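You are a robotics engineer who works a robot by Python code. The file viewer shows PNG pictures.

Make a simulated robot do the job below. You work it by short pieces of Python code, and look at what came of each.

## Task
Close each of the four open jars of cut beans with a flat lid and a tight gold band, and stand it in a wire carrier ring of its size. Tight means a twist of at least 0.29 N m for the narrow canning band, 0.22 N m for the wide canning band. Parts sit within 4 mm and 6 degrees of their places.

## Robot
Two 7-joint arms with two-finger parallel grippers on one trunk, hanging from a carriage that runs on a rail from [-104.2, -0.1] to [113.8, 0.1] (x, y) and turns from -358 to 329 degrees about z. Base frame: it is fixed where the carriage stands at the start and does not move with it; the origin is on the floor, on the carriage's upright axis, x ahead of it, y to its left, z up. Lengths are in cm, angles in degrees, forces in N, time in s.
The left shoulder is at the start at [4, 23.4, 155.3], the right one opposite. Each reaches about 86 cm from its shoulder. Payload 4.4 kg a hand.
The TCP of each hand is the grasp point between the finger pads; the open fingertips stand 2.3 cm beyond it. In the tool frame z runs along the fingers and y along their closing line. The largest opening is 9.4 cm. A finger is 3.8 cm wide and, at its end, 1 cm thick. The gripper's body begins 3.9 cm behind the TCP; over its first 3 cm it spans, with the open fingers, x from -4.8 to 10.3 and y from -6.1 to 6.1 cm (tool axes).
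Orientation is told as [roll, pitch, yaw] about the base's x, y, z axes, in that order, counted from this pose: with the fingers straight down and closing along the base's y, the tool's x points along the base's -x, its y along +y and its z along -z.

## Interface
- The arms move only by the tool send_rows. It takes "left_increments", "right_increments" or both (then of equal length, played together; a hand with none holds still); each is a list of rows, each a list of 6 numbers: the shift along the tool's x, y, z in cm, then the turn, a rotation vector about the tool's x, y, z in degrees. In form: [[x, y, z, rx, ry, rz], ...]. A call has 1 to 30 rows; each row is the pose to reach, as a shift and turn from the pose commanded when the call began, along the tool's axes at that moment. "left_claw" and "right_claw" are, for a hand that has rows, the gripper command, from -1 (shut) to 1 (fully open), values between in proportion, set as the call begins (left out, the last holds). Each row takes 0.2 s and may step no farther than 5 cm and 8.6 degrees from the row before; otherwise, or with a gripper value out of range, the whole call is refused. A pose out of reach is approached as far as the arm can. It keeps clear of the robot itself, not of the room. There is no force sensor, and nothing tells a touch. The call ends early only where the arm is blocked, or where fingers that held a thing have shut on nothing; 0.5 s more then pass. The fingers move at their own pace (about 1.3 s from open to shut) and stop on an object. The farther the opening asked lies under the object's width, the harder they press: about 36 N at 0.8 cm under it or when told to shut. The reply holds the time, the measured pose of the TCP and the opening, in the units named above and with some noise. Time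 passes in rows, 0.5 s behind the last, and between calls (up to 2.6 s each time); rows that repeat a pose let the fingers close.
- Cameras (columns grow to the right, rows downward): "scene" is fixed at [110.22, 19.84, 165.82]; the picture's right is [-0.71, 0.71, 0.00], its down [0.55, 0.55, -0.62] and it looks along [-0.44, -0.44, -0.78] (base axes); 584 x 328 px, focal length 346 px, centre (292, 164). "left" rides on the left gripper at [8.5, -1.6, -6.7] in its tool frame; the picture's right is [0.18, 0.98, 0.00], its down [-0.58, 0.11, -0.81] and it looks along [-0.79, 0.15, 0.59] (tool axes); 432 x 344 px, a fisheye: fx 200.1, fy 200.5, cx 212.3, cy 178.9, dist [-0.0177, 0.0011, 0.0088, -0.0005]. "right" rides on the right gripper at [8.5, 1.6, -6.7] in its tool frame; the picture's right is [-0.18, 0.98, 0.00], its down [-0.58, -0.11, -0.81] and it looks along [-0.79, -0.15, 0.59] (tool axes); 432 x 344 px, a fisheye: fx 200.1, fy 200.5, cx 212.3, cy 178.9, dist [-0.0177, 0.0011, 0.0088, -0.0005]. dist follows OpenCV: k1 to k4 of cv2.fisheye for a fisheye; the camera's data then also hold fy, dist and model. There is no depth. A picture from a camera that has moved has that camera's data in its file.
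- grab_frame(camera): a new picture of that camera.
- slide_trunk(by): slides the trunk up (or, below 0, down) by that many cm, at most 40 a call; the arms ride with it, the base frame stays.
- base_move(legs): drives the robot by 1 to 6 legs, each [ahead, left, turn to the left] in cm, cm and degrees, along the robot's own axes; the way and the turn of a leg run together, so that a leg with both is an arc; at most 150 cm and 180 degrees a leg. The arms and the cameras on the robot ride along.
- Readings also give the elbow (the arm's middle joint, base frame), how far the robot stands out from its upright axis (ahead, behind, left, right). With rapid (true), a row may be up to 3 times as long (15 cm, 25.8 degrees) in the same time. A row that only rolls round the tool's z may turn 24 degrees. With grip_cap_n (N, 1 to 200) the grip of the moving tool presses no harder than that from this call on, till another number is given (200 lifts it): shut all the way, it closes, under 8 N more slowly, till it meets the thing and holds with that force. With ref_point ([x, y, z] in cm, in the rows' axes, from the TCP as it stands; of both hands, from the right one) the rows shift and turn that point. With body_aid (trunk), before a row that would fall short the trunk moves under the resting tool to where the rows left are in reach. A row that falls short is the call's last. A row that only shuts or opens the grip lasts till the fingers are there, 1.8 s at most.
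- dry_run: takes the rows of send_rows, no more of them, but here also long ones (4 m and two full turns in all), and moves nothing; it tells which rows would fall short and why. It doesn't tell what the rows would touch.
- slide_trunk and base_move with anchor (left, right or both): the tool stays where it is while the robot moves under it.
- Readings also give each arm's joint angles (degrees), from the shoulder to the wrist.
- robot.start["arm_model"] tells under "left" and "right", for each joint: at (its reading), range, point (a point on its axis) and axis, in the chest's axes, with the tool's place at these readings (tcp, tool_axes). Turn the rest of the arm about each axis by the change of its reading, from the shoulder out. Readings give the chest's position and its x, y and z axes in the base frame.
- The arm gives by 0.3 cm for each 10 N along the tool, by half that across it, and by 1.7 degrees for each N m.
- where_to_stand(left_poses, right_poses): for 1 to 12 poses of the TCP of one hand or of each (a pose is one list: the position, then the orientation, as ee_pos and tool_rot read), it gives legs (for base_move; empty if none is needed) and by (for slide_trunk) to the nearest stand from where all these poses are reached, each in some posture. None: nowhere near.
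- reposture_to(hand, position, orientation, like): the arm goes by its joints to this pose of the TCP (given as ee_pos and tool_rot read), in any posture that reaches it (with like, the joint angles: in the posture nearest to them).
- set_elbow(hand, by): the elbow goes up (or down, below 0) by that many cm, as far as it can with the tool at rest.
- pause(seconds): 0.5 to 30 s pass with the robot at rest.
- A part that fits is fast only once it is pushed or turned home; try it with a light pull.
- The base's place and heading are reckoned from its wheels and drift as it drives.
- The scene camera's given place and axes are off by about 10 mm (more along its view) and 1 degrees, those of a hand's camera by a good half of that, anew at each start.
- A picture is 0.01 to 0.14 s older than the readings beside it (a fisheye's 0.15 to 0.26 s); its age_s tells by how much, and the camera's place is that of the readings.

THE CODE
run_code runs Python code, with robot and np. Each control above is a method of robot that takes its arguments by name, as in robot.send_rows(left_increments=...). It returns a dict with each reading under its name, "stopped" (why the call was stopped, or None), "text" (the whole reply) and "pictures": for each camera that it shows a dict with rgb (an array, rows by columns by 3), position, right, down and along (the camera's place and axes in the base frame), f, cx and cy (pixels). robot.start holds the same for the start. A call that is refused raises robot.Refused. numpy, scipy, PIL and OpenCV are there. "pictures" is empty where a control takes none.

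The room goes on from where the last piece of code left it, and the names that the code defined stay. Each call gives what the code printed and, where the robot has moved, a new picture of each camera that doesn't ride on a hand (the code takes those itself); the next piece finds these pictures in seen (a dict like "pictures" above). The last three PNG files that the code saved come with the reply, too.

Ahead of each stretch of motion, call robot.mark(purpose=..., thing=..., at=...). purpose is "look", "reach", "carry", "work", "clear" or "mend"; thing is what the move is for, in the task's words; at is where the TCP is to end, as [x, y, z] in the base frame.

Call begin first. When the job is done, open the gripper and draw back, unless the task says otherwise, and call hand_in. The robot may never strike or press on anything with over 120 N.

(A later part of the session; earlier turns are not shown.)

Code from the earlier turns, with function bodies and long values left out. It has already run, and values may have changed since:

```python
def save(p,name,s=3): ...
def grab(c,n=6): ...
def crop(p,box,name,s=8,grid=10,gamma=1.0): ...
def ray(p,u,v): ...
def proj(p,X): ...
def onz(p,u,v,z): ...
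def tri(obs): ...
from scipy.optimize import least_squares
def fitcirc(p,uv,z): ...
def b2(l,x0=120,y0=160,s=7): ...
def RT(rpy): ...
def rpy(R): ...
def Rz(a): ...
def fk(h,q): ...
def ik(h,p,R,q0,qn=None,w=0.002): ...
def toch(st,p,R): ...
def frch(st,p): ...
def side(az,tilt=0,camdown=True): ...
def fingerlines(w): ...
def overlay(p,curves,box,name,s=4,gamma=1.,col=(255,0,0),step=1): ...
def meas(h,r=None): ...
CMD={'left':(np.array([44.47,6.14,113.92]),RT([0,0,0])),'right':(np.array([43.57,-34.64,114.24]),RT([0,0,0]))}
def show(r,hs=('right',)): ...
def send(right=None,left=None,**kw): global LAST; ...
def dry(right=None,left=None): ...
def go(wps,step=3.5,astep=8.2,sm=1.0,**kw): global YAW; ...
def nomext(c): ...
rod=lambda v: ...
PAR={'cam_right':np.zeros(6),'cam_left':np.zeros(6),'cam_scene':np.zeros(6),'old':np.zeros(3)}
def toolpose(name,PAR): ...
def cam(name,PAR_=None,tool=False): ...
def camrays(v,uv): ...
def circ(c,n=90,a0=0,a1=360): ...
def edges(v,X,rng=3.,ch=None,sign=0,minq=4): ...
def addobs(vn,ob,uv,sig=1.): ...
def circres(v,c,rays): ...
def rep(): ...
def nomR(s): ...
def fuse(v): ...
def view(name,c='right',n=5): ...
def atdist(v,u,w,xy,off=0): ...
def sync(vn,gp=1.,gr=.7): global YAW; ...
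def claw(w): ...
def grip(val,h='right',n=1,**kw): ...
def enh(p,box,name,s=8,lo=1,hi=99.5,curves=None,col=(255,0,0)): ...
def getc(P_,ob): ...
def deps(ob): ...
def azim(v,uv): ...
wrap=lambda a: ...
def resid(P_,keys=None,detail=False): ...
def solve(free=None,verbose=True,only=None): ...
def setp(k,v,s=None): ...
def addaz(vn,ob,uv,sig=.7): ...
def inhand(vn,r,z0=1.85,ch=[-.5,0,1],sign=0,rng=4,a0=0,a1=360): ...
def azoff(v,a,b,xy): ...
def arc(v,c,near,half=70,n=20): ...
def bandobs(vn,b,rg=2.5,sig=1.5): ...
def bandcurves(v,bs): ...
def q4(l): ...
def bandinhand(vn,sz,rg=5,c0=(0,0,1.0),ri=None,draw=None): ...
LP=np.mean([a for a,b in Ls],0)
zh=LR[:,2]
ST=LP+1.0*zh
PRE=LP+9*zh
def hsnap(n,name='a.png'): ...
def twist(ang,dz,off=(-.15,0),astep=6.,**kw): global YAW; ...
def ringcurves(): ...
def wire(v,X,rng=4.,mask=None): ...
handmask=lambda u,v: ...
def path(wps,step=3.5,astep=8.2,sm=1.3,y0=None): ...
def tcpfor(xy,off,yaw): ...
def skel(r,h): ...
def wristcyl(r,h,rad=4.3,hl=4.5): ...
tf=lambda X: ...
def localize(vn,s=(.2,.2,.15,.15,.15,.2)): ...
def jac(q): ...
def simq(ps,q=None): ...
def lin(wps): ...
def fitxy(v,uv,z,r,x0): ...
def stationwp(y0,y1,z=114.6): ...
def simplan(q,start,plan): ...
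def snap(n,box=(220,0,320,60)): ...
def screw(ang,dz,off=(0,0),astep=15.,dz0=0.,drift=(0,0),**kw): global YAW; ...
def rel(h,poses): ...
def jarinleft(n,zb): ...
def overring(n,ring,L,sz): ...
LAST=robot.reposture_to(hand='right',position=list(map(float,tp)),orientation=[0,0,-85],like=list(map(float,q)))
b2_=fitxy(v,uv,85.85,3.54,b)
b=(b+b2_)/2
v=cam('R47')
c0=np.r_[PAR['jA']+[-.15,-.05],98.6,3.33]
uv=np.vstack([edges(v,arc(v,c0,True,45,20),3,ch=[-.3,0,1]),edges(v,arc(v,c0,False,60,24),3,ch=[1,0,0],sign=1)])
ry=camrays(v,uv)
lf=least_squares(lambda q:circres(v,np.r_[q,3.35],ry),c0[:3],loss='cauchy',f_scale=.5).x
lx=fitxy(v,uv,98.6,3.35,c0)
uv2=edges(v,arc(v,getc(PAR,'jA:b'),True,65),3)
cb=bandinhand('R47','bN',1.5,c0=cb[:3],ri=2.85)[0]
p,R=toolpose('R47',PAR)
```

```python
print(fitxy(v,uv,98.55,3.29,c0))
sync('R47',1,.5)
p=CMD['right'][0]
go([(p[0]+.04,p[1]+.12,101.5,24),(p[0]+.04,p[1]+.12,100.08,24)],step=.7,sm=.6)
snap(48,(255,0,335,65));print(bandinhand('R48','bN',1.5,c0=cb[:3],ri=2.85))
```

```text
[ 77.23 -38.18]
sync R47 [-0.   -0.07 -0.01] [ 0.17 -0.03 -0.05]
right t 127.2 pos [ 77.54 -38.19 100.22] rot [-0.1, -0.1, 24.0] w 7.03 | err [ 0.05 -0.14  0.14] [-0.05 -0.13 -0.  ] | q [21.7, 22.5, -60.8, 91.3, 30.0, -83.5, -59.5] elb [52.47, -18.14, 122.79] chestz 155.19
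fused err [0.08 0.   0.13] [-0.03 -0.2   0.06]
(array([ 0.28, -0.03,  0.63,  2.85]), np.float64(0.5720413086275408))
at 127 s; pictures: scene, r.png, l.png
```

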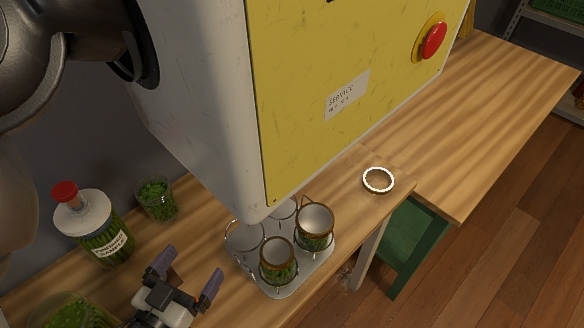

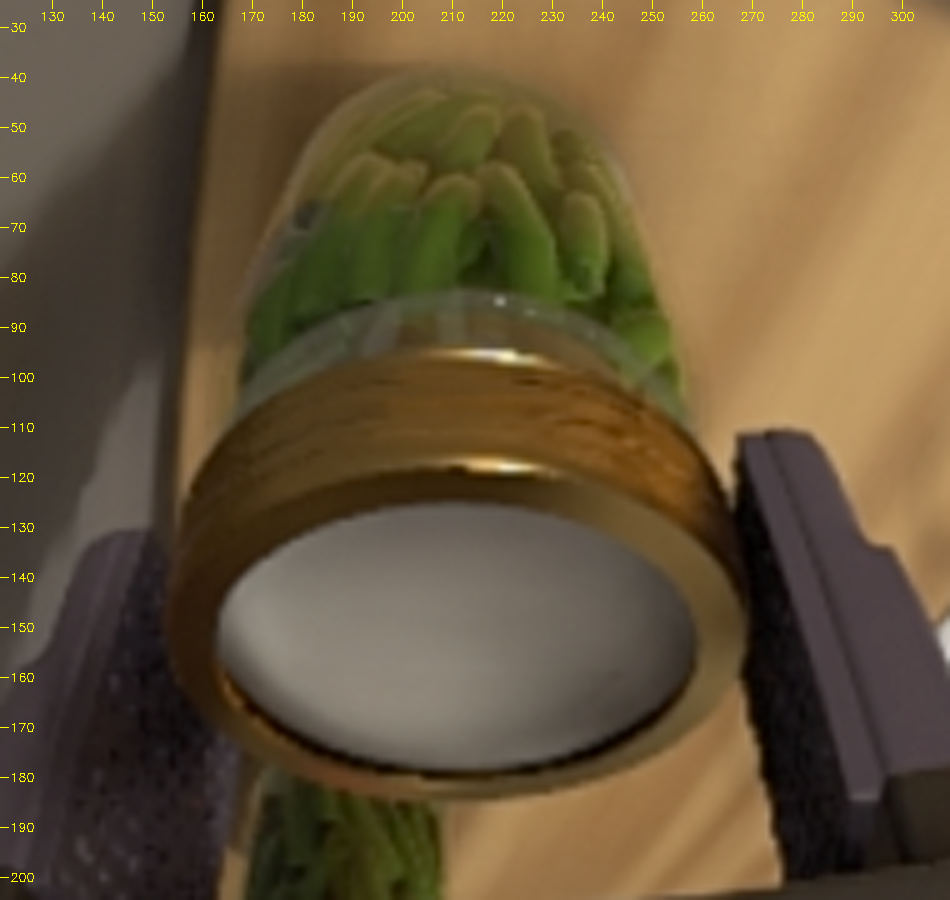

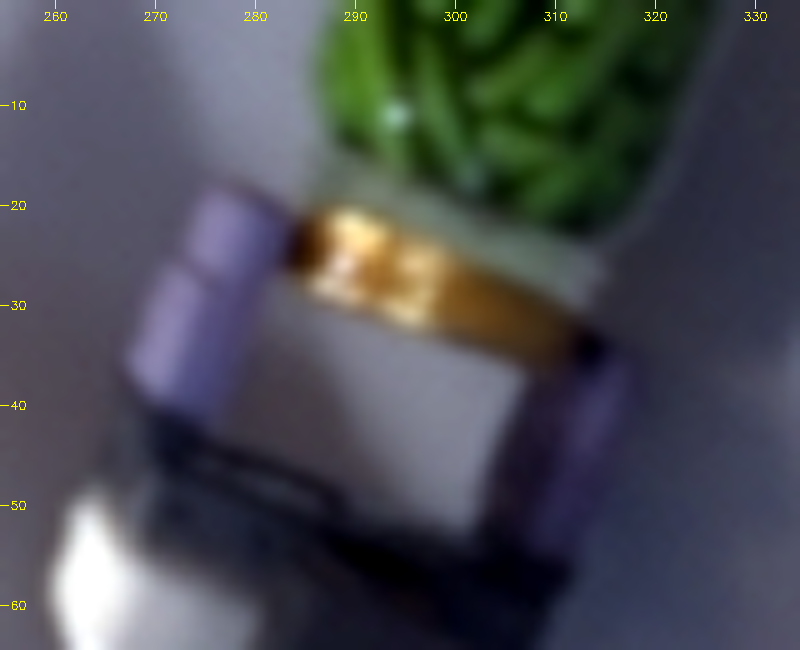

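```python
def circ3(c,tilt,r,dz=0,n=60,a0=0,a1=360):
    t=np.radians(np.linspace(a0,a1,n,endpoint=False));return np.c_[r*np.cos(t),r*np.sin(t),np.full(n,dz)]@rod([tilt[0],tilt[1],0]).T+c
def res3(v,c,tilt,r,dz,uv):
    P_=proj(v,circ3(c,tilt,r,dz,720));d=np.linalg.norm(P_[None]-np.array(uv)[:,None],axis=2);i=d.argmin(1)
    t=np.roll(P_,-1,0)-np.roll(P_,1,0);t/=np.linalg.norm(t,axis=1)[:,None];e=np.array(uv)-P_[i];return e[:,0]*t[i,1]-e[:,1]*t[i,0]
def bandpose(vn,ri,rb,x0,rg=2,draw=None):
    v=cam(vn,tool=True);x=np.array(x0,float)
    for g in(rg,1.5):
        u1=edges(v,circ3(x[:3],(0,x[3]),ri),g,minq=2);u2=edges(v,circ3(x[:3],(0,x[3]),rb,1.55,24,-55,75),g,minq=2)
        r=least_squares(lambda q:np.r_[res3(v,q[:3],(0,q[3]),ri,0,u1),.4*res3(v,q[:3],(0,q[3]),rb,1.55,u2)],x,loss='cauchy',f_scale=.5,diff_step=None);x=r.x
    if draw: overlay(v,[circ3(x[:3],(0,x[3]),ri),circ3(x[:3],(0,x[3]),rb,1.55,30,-70,90)],(135,65,290,200),draw,7,gamma=.6)
    return x,np.median(np.abs(r.fun))
print('before',bandpose('R47',2.85,3.55,[.12,0,.77,0]))
x,_=bandpose('R48',2.85,3.55,[-.05,0,.85,9],3,'a.png');print('now',x,_)
v=cam('R48');p,R=toolpose('R48',PAR)
nb=circ3(x[:3],(0,x[3]),3.43,1.6,2);print('inner bottom edge near/far (tool)',nb)
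for vn in('R44','R47','R48','R8','R12'):
    v=cam(vn,tool=True);p,R=toolpose(vn,PAR);zb=p[2]-96.55
    c0=np.array([.1,0,zb,3.55]);uv=edges(v,circ(c0,24,-35,55),4,ch=[0,0,1],sign=-1,minq=1.5);print(vn,'bead (tool)',fitxy(v,uv,zb,3.55,c0),'z',zb)
    if vn in('R44','R47','R8'):
        c0=np.array([.2,0,p[2]-98.55,3.3]);uv=edges(v,circ(c0,24,-35,55),4,ch=[0,0,1],sign=-1,minq=1.5);print('    lid near edge',fitxy(v,uv,c0[2],3.3,c0))
enh(cam('R48'),(150,70,275,195),'b.png',9);
```

```text
before (array([ 0.18, -0.02,  0.71,  0.19]), np.float64(0.19063716923491664))
now [-0.01 -0.07  0.93  9.41] 0.2177478593057552
inner bottom edge near/far (tool) [[ 3.63 -0.07  1.94]
 [-3.14 -0.07  3.06]]
R44 bead (tool) [-0.04  0.17] z 4.088393005332605
    lid near edge [ 0.07 -0.18]
R47 bead (tool) [-0.1   0.06] z 5.7351573100989555
    lid near edge [0.16 0.14]
R48 bead (tool) [-0.04 -0.02] z 3.659126515992611
R8 bead (tool) [ 0.1  -0.02] z 3.5725715202508326
    lid near edge [0.27 0.11]
R12 bead (tool) [ 0.17 -0.06] z 3.4636085408204025
at 127 s; pictures: a.png, b.png
```

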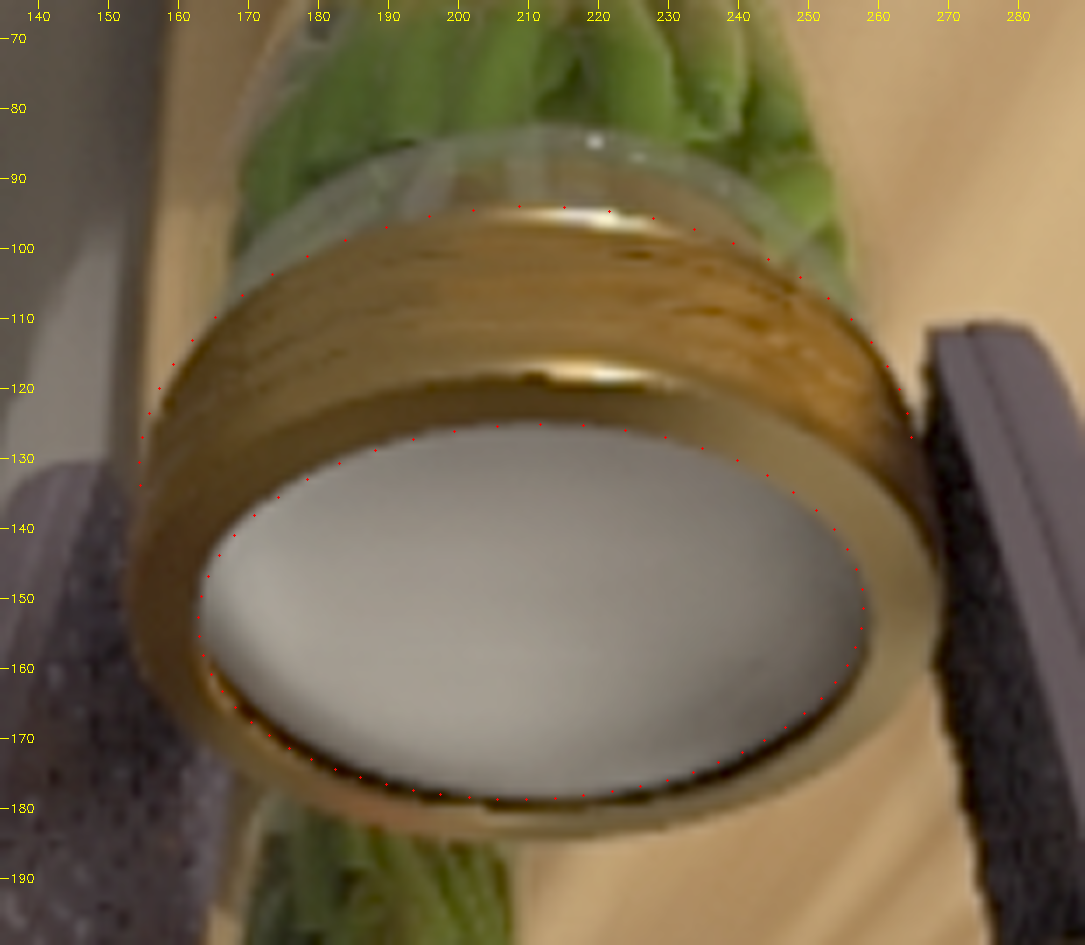

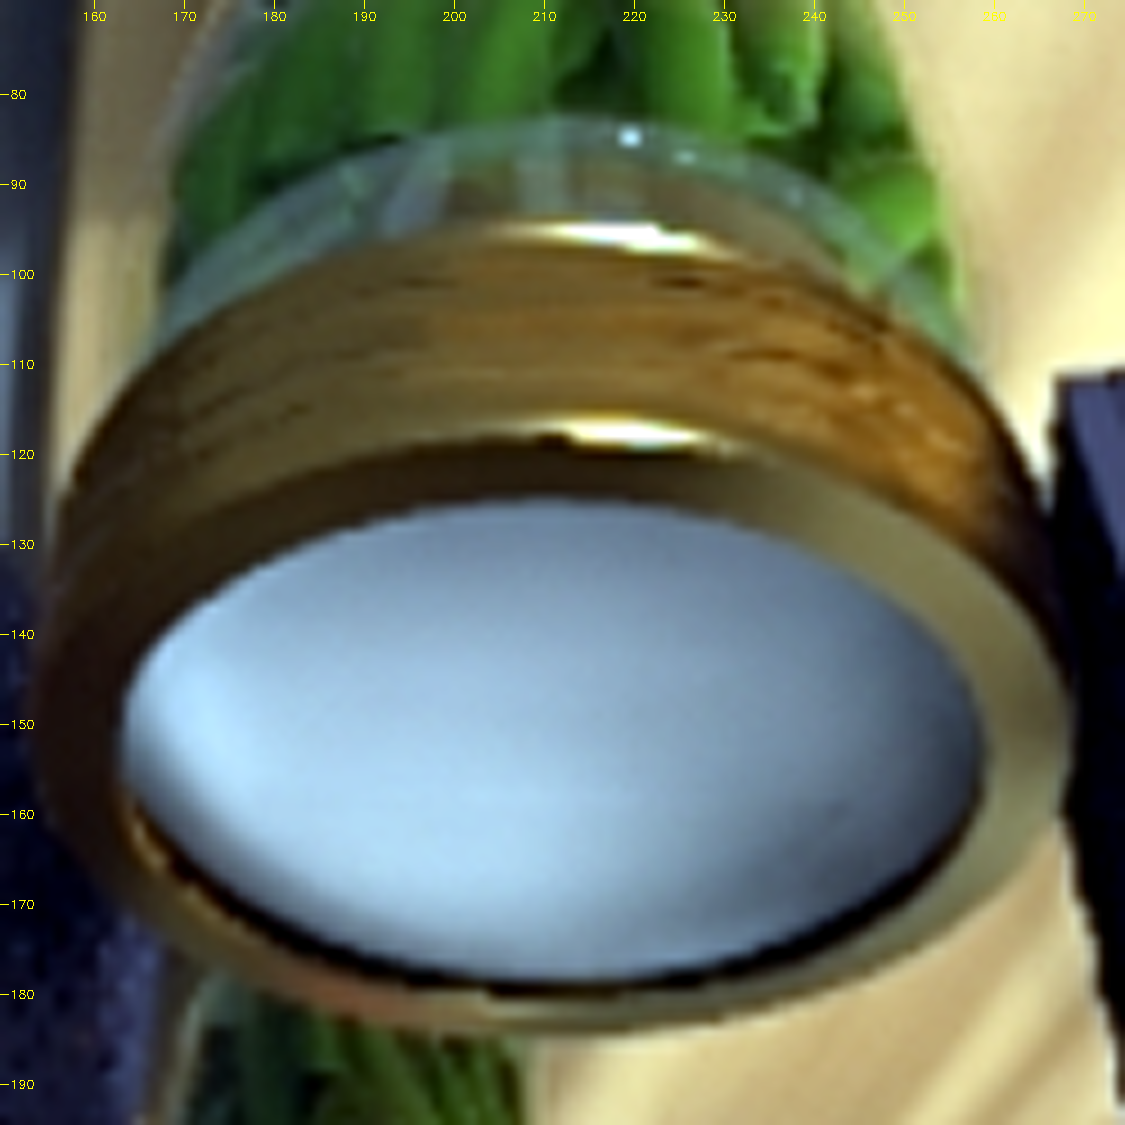

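```python
bc=np.array([.34,-.04,2.41])
def Rh(yaw,tilt): return RT([0,0,yaw])@rod([0,tilt,0])
def bpose(c,yaw,tilt): R=Rh(yaw,tilt);return (np.array(c,float)-R@bc,R)
p,R=CMD['right'];c0=p+R@bc;print(c0)
c1=np.array([c0[0]-.25,c0[1]+.1,100.3])
ps=[bpose(c0+[0,0,.3],24,-2),bpose(c0+[0,0,.9],23,-6),bpose(c0+[-.05,.02,1.6],18,-10),bpose(c0+[-.15,.05,2.2],11.5,-14),bpose(c1-[0,0,.1],6,-16.3),bpose(c1-[0,0,.02],3.4,-16.9),bpose(c1,3,-17)]
t=dry(right=ps);print(t)
robot.mark(purpose='mend',thing='narrow gold band',at=list(map(float,ps[-1][0])))
if 'every row' in t:
    send(right=ps);YAW=3.
    view('R49');view('L49','left')
    x,_=bandpose('R49',2.85,3.55,[0,0,.9,9.4],2);print('band',x,_)
    enh(cam('R49'),(130,50,300,210),'a.png',7,hi=90,curves=[circ(np.r_[77.35,-38.15,98.55,3.3],40)]);
    enh(cam('L49'),(255,0,335,65),'c.png',14,lo=10);
```

```text
[ 77.19 -38.22  97.67]
every row is in reach
right t 129.0 pos [ 76.56 -38.04 102.69] rot [-0.1, -16.9, 3.3] w 7.03 | err [-0.    0.06 -0.01] [-0.1   0.09  0.27] | q [15.1, 26.0, -48.4, 96.6, 41.3, -76.4, -49.7] elb [49.98, -14.68, 122.19] chestz 155.18
band [ 0.05 -0.06  0.78  6.93] 0.21317648631520217
at 129 s; pictures: scene, a.png, c.png
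```

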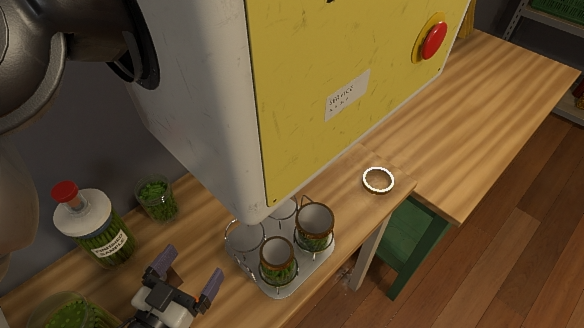

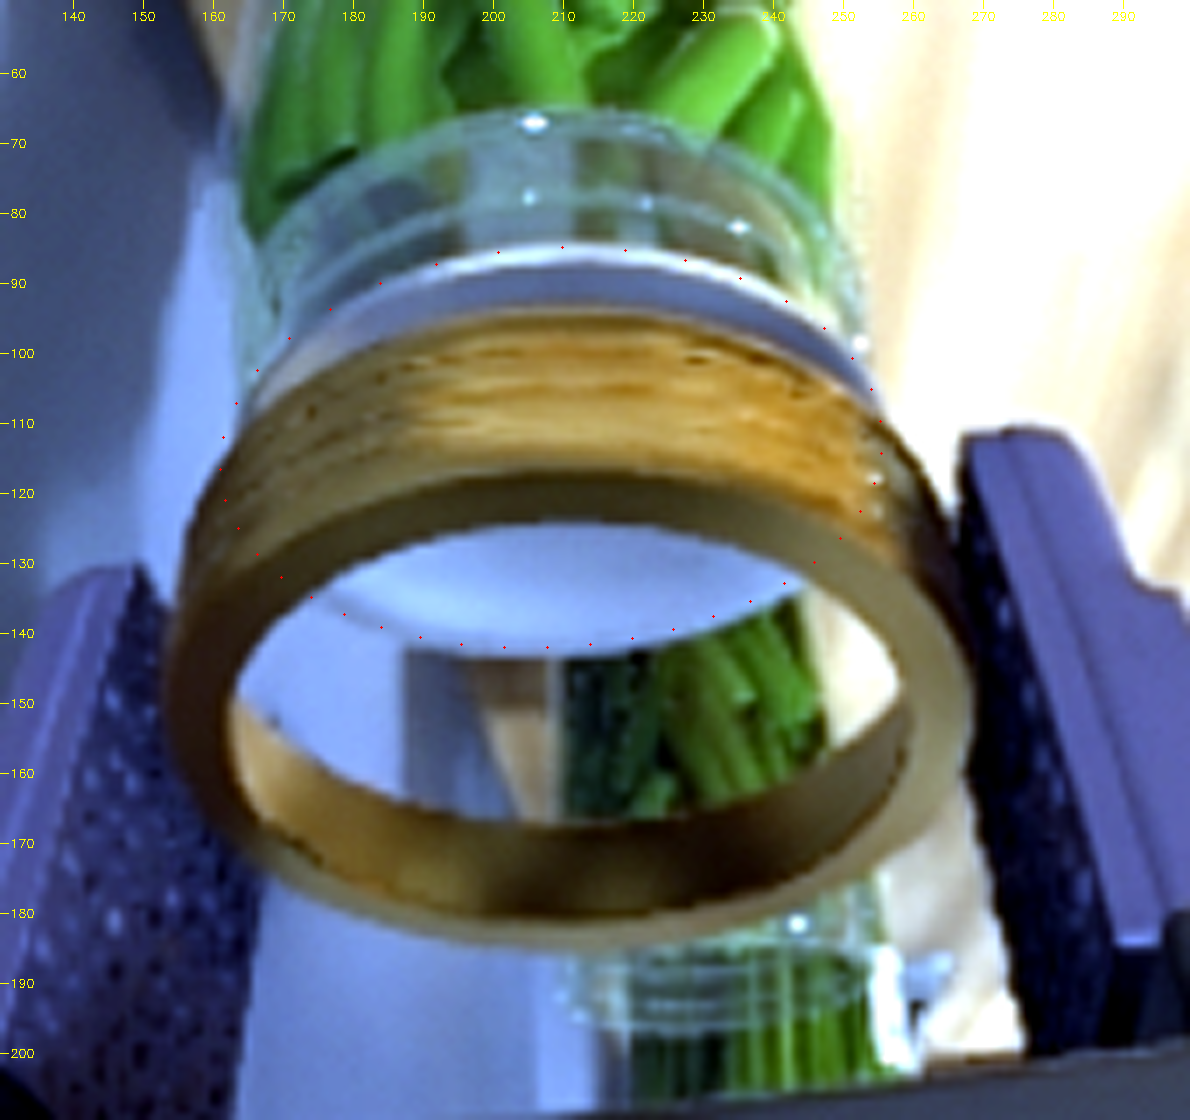

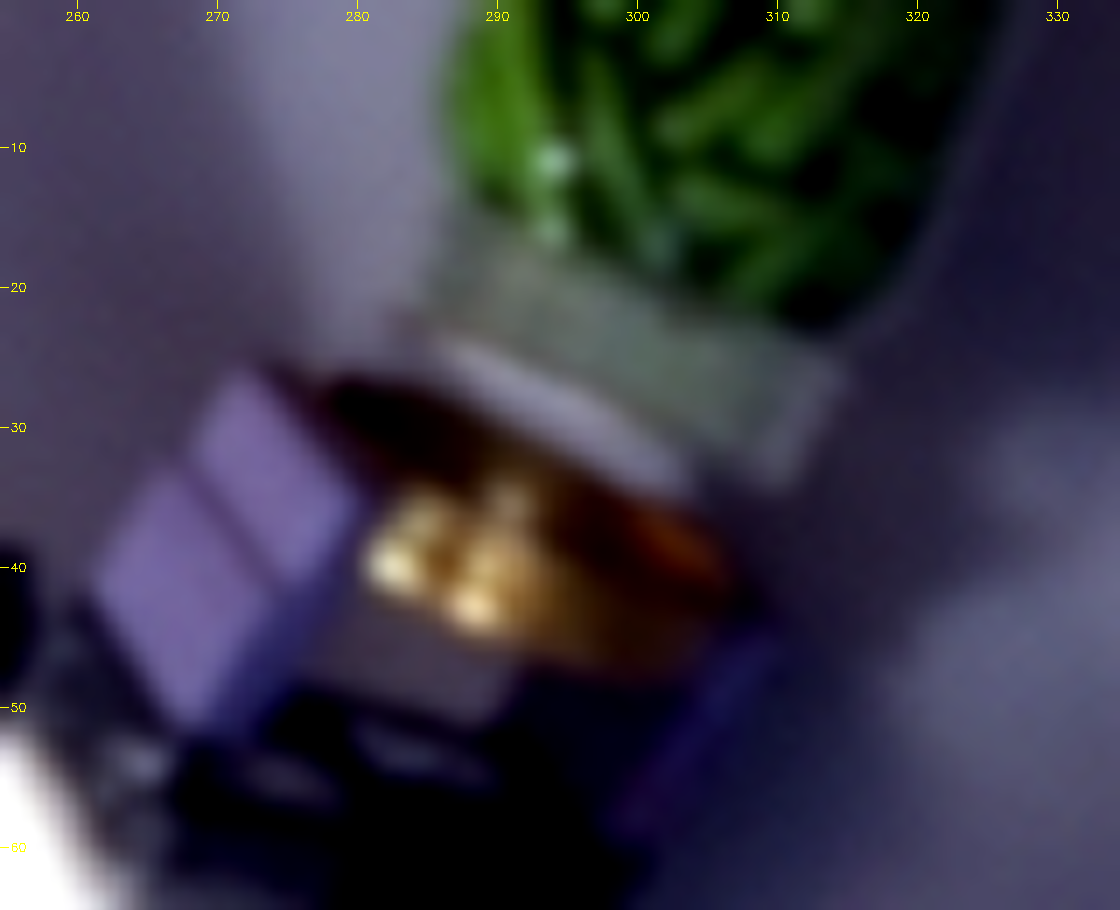

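```python
def lidjar(vn,c,zl=98.55,rl=3.3,zb=96.55,rb=3.55,draw=None):
    v=cam(vn);c0=np.r_[c,zl,rl]
    u1=edges(v,arc(v,c0-[0,0,.1,0],True,45,24),3,ch=[1,0,1],sign=-1,minq=2);u2=edges(v,arc(v,c0+[0,0,.08,0],False,35,20),3,minq=2)
    a=fitxy(v,u1,zl-.1,rl,c0);b=fitxy(v,u2,zl+.08,rl-.03,c0)
    u3=edges(v,arc(v,np.r_[c,zb,rb],True,50,24),5,ch=[0,0,1],sign=-1,minq=1.5);j=fitxy(v,u3,zb,rb,c0)
    u4=edges(v,arc(v,np.r_[c,PAR['N:b']],True,60,24),3,minq=1.5);k=fitxy(v,u4,*PAR['N:b'],c0) if len(u4)>4 else None
    print(vn,'lid near',a,'far',b,'bead',j,'bottom',k)
    if draw: overlay(v,[arc(v,np.r_[a,zl-.1,rl],True),arc(v,np.r_[b,zl+.08,rl-.03],False),arc(v,np.r_[j,zb,rb],True)],(140,0,290,160),draw,7,gamma=.7)
lidjar('R8',[93.1,-27.2]);lidjar('R44',[77.35,-38.1]);lidjar('R47',[77.3,-38.15]);lidjar('R49',[77.35,-38.1],draw='a.png')
p,R=toolpose('R49',PAR);bc=x[:3]+1.6*np.array([np.sin(np.radians(x[3])),0,np.cos(np.radians(x[3]))]);print(bc,'band bottom centre',p+R@bc,'cmd',CMD['right'][0]+CMD['right'][1]@bc)
```

```text
R8 lid near [ 93.19 -27.18] far [ 93.2  -27.22] bead [ 93.27 -27.34] bottom [ 93.16 -27.38]
R44 lid near [ 77.22 -38.24] far [ 77.21 -38.3 ] bead [ 77.36 -38.41] bottom [ 77.49 -38.3 ]
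R47 lid near [ 77.27 -38.02] far [ 77.13 -38.15] bead [ 77.53 -38.08] bottom [ 77.56 -38.16]
R49 lid near [ 77.42 -38.03] far [ 77.49 -38.12] bead [ 77.67 -38.15] bottom [ 77.56 -38.17]
[ 0.24 -0.06  2.37] band bottom centre [ 77.01 -38.1  100.35] cmd [ 77.03 -38.14 100.37]
at 129 s; pictures: a.png
```

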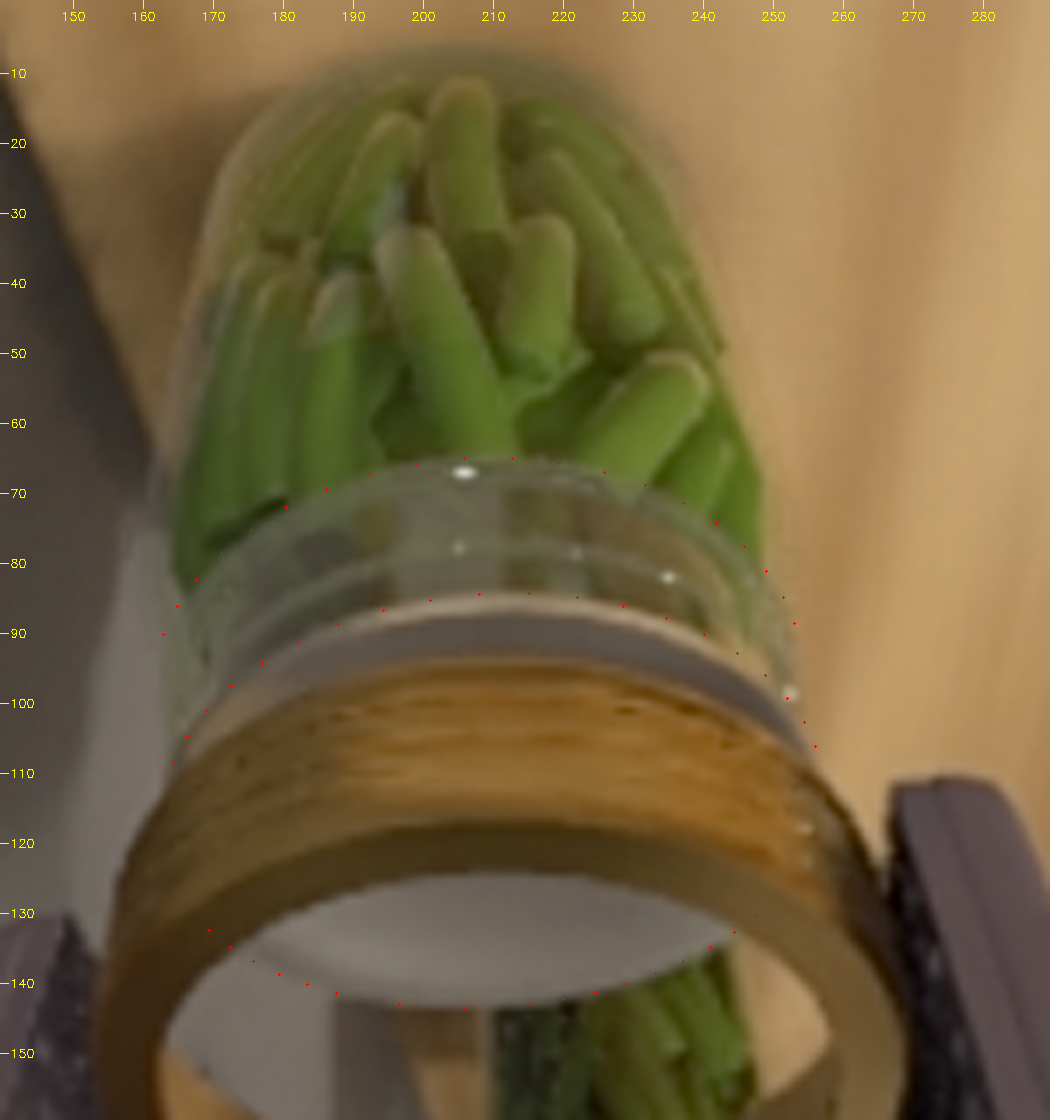

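```python
sync('R49',1,.5);YAW=3.
y=-38.09
ps=[bpose((77.0,y,99.9),3,-17),bpose((77.0,y,99.25),3,-17),bpose((77.05,y,98.9),3,-17),bpose((77.3,y,98.8),3,-17),bpose((77.48,y,98.72),3,-16.5),
    bpose((77.5,y,98.52),3,-14),bpose((77.5,y,98.3),3,-11),bpose((77.49,y,98.1),3,-8.5),bpose((77.47,y,97.95),3,-7.2),bpose((77.46,y,97.9),3,-7)]
robot.mark(purpose='mend',thing='narrow gold band',at=list(map(float,ps[-1][0])))
send(right=ps)
snap(50,(255,0,335,65))
x,_=bandpose('R50',2.85,3.55,x,3,'a.png');print('band',x,_)
```

```text
sync R49 [-0.01  0.04 -0.02] [-0.05  0.09  0.24]
right t 131.1 pos [ 77.5  -38.15 100.19] rot [0.0, -7.0, 2.9] w 7.03 | err [ 0.09 -0.11 -0.09] [ 0.   0.  -0.1] | q [17.0, 22.3, -52.9, 92.2, 31.8, -80.4, -45.0] elb [52.05, -15.88, 121.76] chestz 155.18
fused err [ 0.06 -0.07 -0.04] [-0.02 -0.07 -0.04]
band [ 0.06 -0.02  0.73  6.48] 0.2990198251929458
at 131 s; pictures: scene, r.png, l.png, a.png
```

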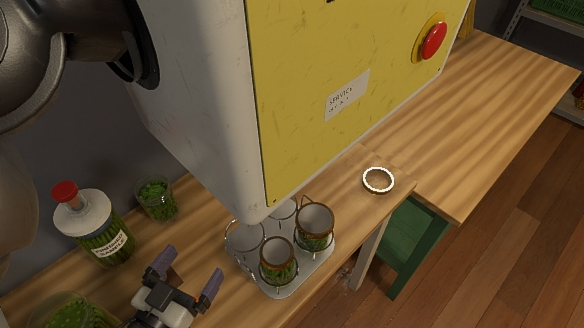

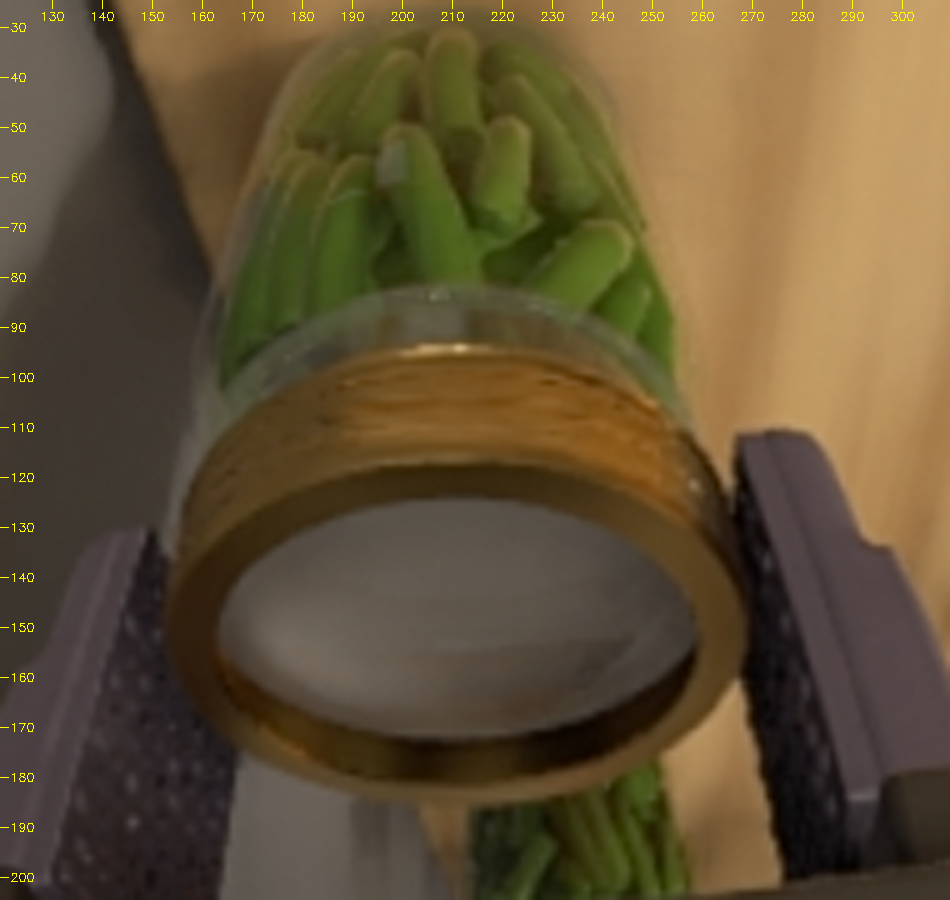

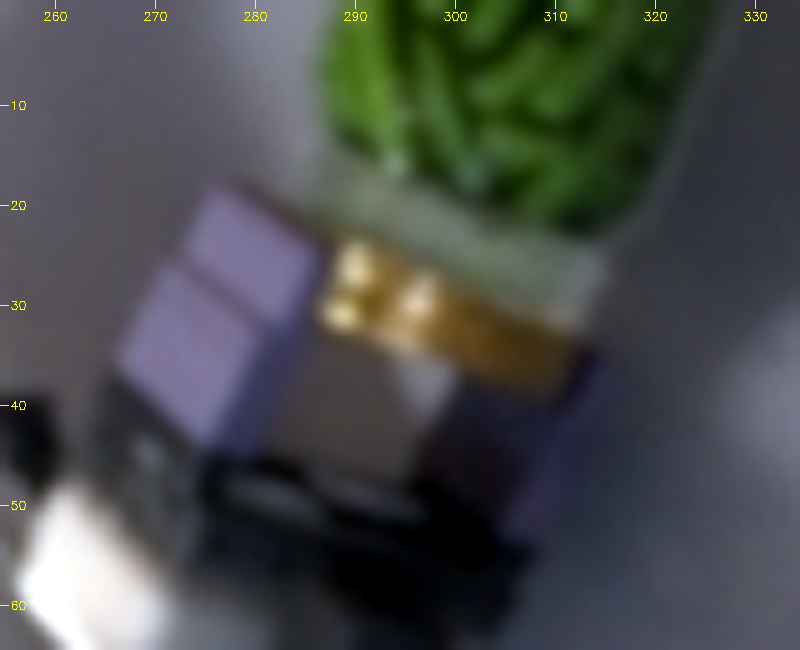

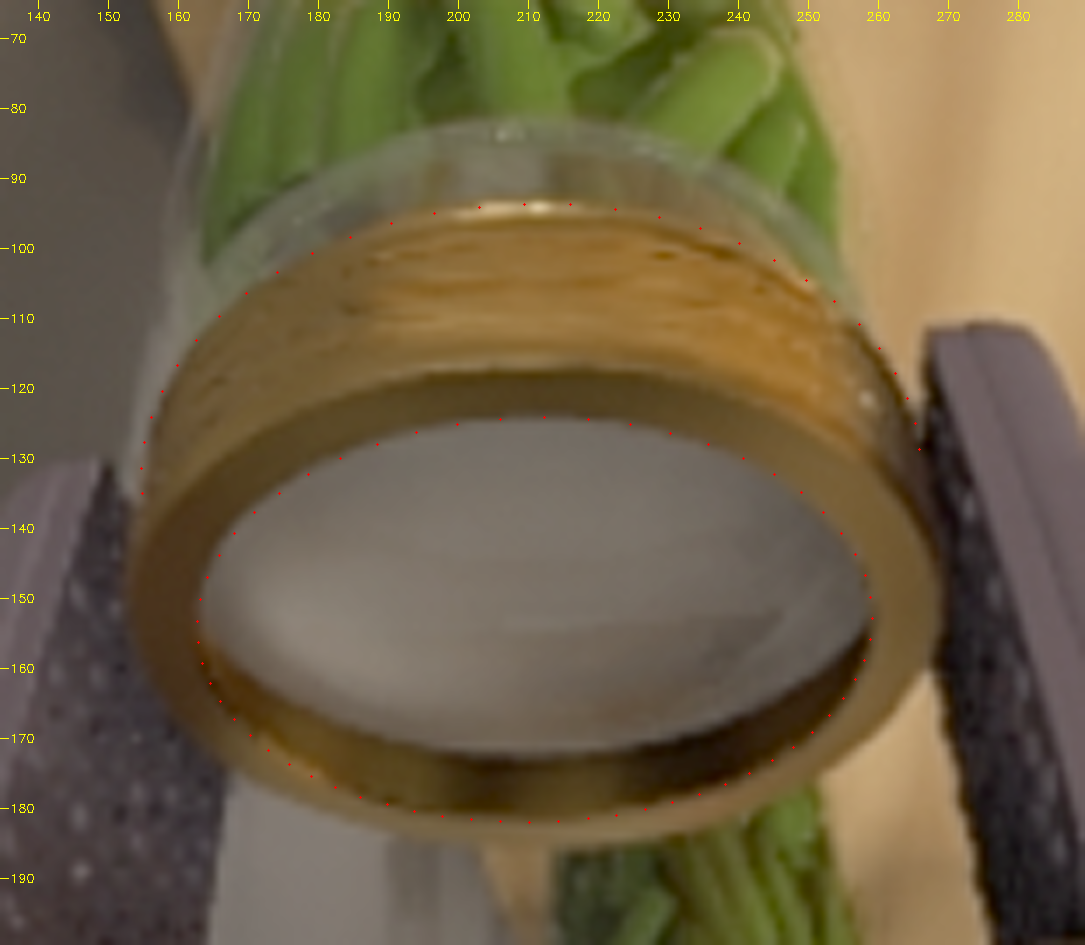

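```python
grip(claw(8.0))
p0=CMD['right'][0];p1=np.array([77.42,-38.08,100.0])
ps=[(p0+(p1-p0)*f,Rh(3+21*f,-7*(1-f))) for f in(.15,.45,.75,.94,1)]
send(right=ps);YAW=24.
snap(51,(255,0,335,65))
v=cam('R51',tool=True);overlay(v,[circ3([0,0,.8],(0,0),2.85,n=30)],(135,65,290,200),'a.png',7,gamma=.6);
```

```text
right t 132.1 pos [ 77.49 -38.16 100.2 ] rot [-0.1, -7.0, 2.9] w 7.94 | err [ 0.08 -0.12 -0.08] [-0.1  -0.01 -0.11] | q [17.0, 22.3, -52.9, 92.2, 31.9, -80.4, -45.1] elb [52.05, -15.88, 121.76] chestz 155.18
right t 133.5 pos [ 77.5  -38.02 100.13] rot [-0.3, 0.1, 23.8] w 7.94 | err [0.08 0.06 0.13] [-0.31 -0.03 -0.2 ] | q [21.9, 22.9, -61.3, 91.2, 30.1, -82.9, -59.0] elb [52.01, -18.37, 122.96] chestz 155.18
fused err [0.02 0.11 0.09] [-0.32 -0.14 -0.19]
at 134 s; pictures: scene, r.png, l.png, a.png
```

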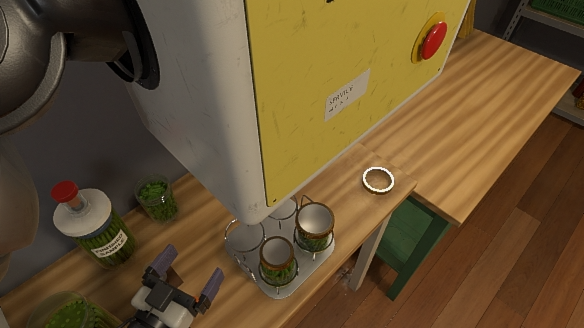

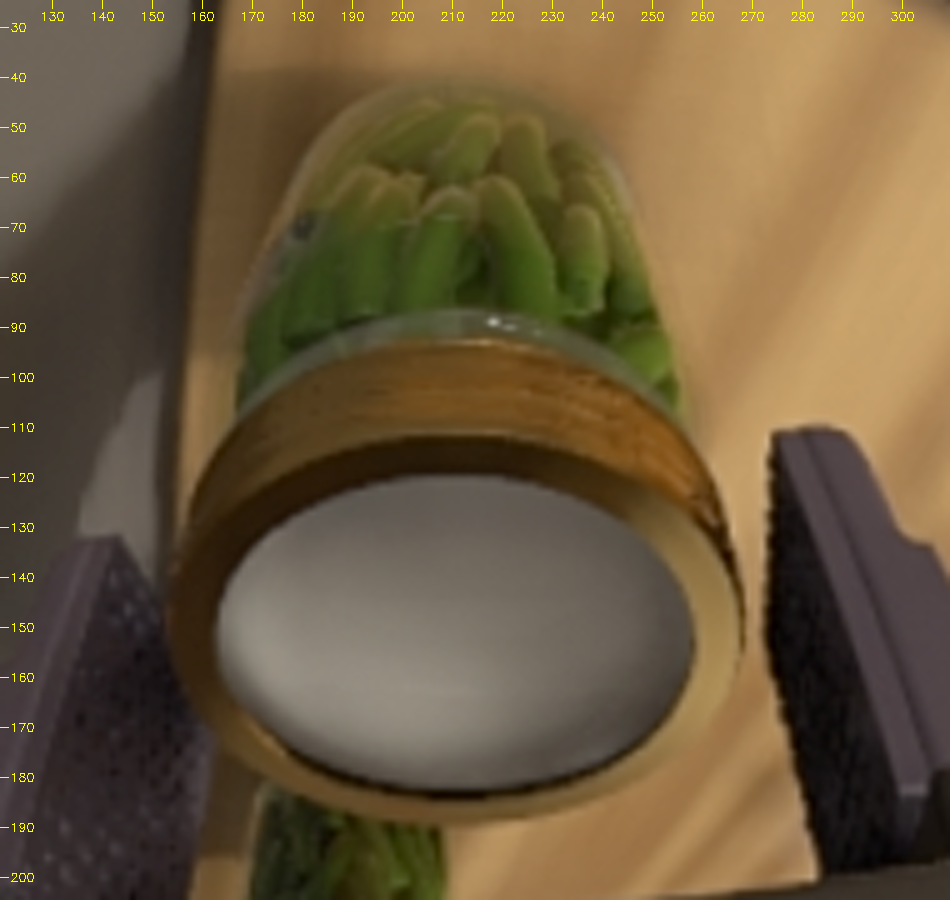

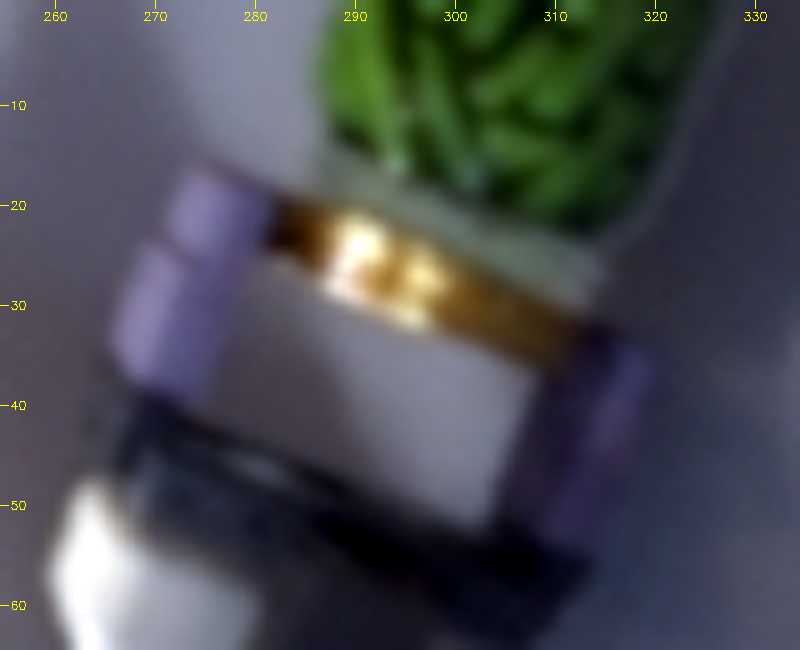

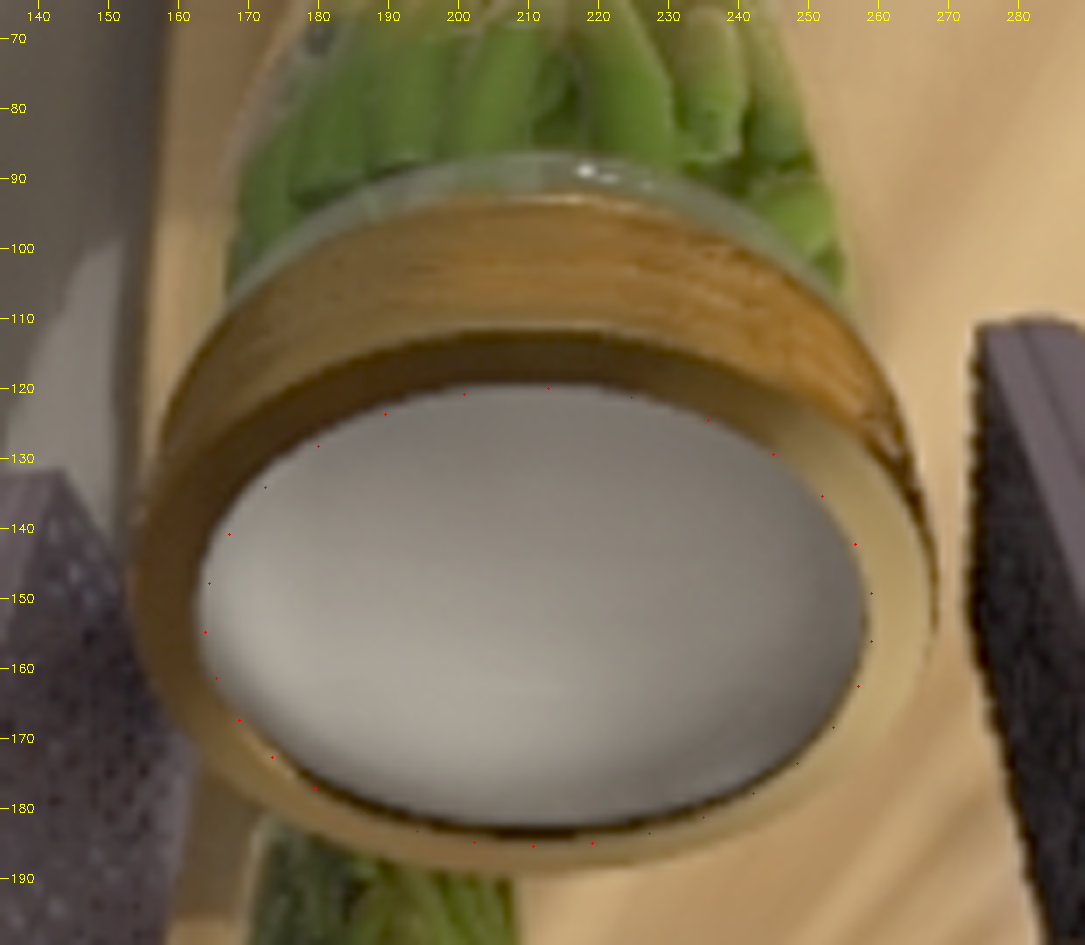

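```python
x,_=bandpose('R51',2.85,3.55,[0.04,-.04,.8,0],1.5);print('band',x,_)
p,R=CMD['right'];q=p+R@[0.03,-.05,.2]
robot.mark(purpose='work',thing='narrow gold band',at=[77.4,-38.1,99.4])
send(right=[(q,R)],right_claw=-1,grip_cap_n=26)
if LAST['right_gripper_width']>7.3: grip(-1)
view('R52');view('L52','left');x,_=bandpose('R52',2.85,3.55,[0.,0,.6,0],2);print('band',x,_)
if abs(x[3])<3:
    screw(212,.36,(0,0),15,dz0=.15)
    snap(53,(255,0,335,65));print('band',bandpose('R53',2.85,3.55,x,1.5))
```

```text
band [ 0.04 -0.04  0.8   0.01] 0.2148196699982709
right t 134.6 pos [ 77.45 -38.07  99.84] rot [-0.2, -0.1, 23.9] w 7.2 | err [0.04 0.07 0.04] [-0.14 -0.17 -0.1 ] | q [22.0, 22.7, -61.3, 90.5, 30.3, -82.6, -59.2] elb [52.27, -17.99, 122.88] chestz 155.18
band [0.1  0.01 0.55 0.13] 0.1776628308990414
right t 138.3 pos [ 77.24 -38.21  99.5 ] rot [0.1, -0.1, 172.1] w 7.19 | err [-0.17 -0.07  0.21] [-0.09  0.11  0.1 ] | q [-1.1, -10.5, -9.8, 89.7, -10.6, -90.5, 107.1] elb [71.48, -6.39, 118.58] chestz 155.24
fused err [-0.16 -0.02  0.22] [0.   0.15 0.08]
band (array([0.14, 0.02, 0.55, 1.04]), np.float64(0.30963290851455627))
at 138 s; pictures: scene, r.png, l.png
```

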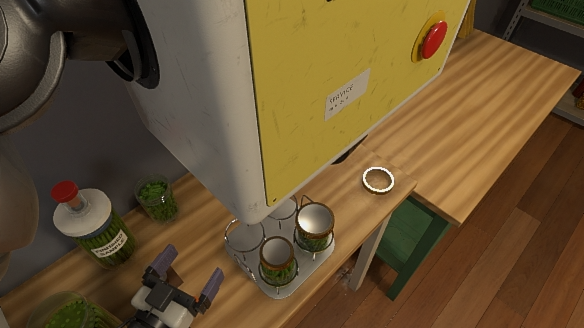

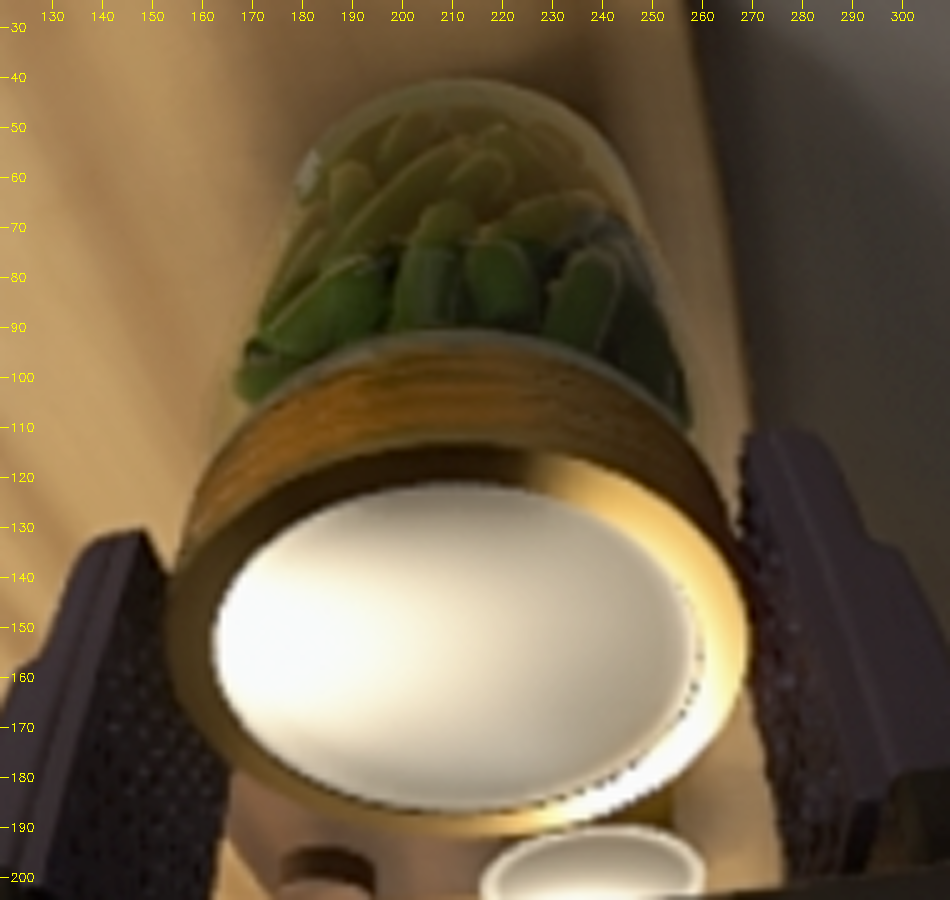

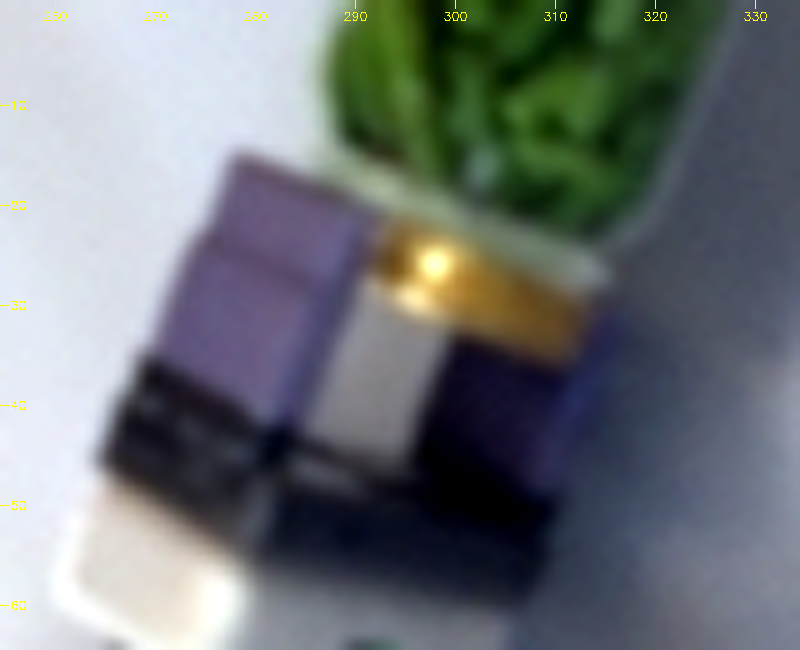

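```python
robot.mark(purpose='carry',thing='narrow jar of cut beans, to the holding hand',at=[float(ST[0]),float(ST[1]),113.8])
p=CMD['right'][0]
go([(p[0],p[1],p[2]+1.5,YAW)],step=1.,sm=.6)
snap(54,(255,0,335,65))
for ye in(-10,15):
    t=tcpfor(LP+1.1*zh,(.1,0),ye)
    w=[(78,-36,105,-170),(84,-24,110,-105),(PRE[0]-1,PRE[1]-.5,113.8,ye-30),(t[0],t[1],113.8,ye)];ps=path(w,2.8);print(len(ps),[simq(ps[:i])[0] for i in(8,16,22,len(ps))],dry(right=ps))
```

```text
right t 139.4 pos [ 77.51 -38.11 100.93] rot [0.1, 0.0, 172.1] w 7.19 | err [0.1  0.03 0.14] [-0.1   0.01  0.1 ] | q [-1.3, -10.2, -10.8, 92.4, -10.3, -93.0, 107.6] elb [71.02, -6.35, 118.56] chestz 155.2
fused err [0.05 0.09 0.11] [-0.06  0.06  0.03]
24 [array([  -7.,    3.,  -34.,  115.,   -2., -107.,   72.]), array([  -1.,    5.,  -66.,  120.,    2., -115.,   40.]), array([   9.,   -8.,  -86.,  107.,   10., -115.,   16.]), array([  10.,  -10.,  -88.,  104.,   11., -114.,   12.])] every row is in reach
27 [array([  -7.,    3.,  -34.,  115.,   -2., -107.,   72.]), array([   0.,    8.,  -63.,  121.,    4., -114.,   38.]), array([  11.,    2.,  -83.,  117.,   12., -116.,   12.]), array([  17.,  -10.,  -93.,  104.,   18., -112.,   -5.])] every row is in reach
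at 139 s; pictures: scene, r.png, l.png
```

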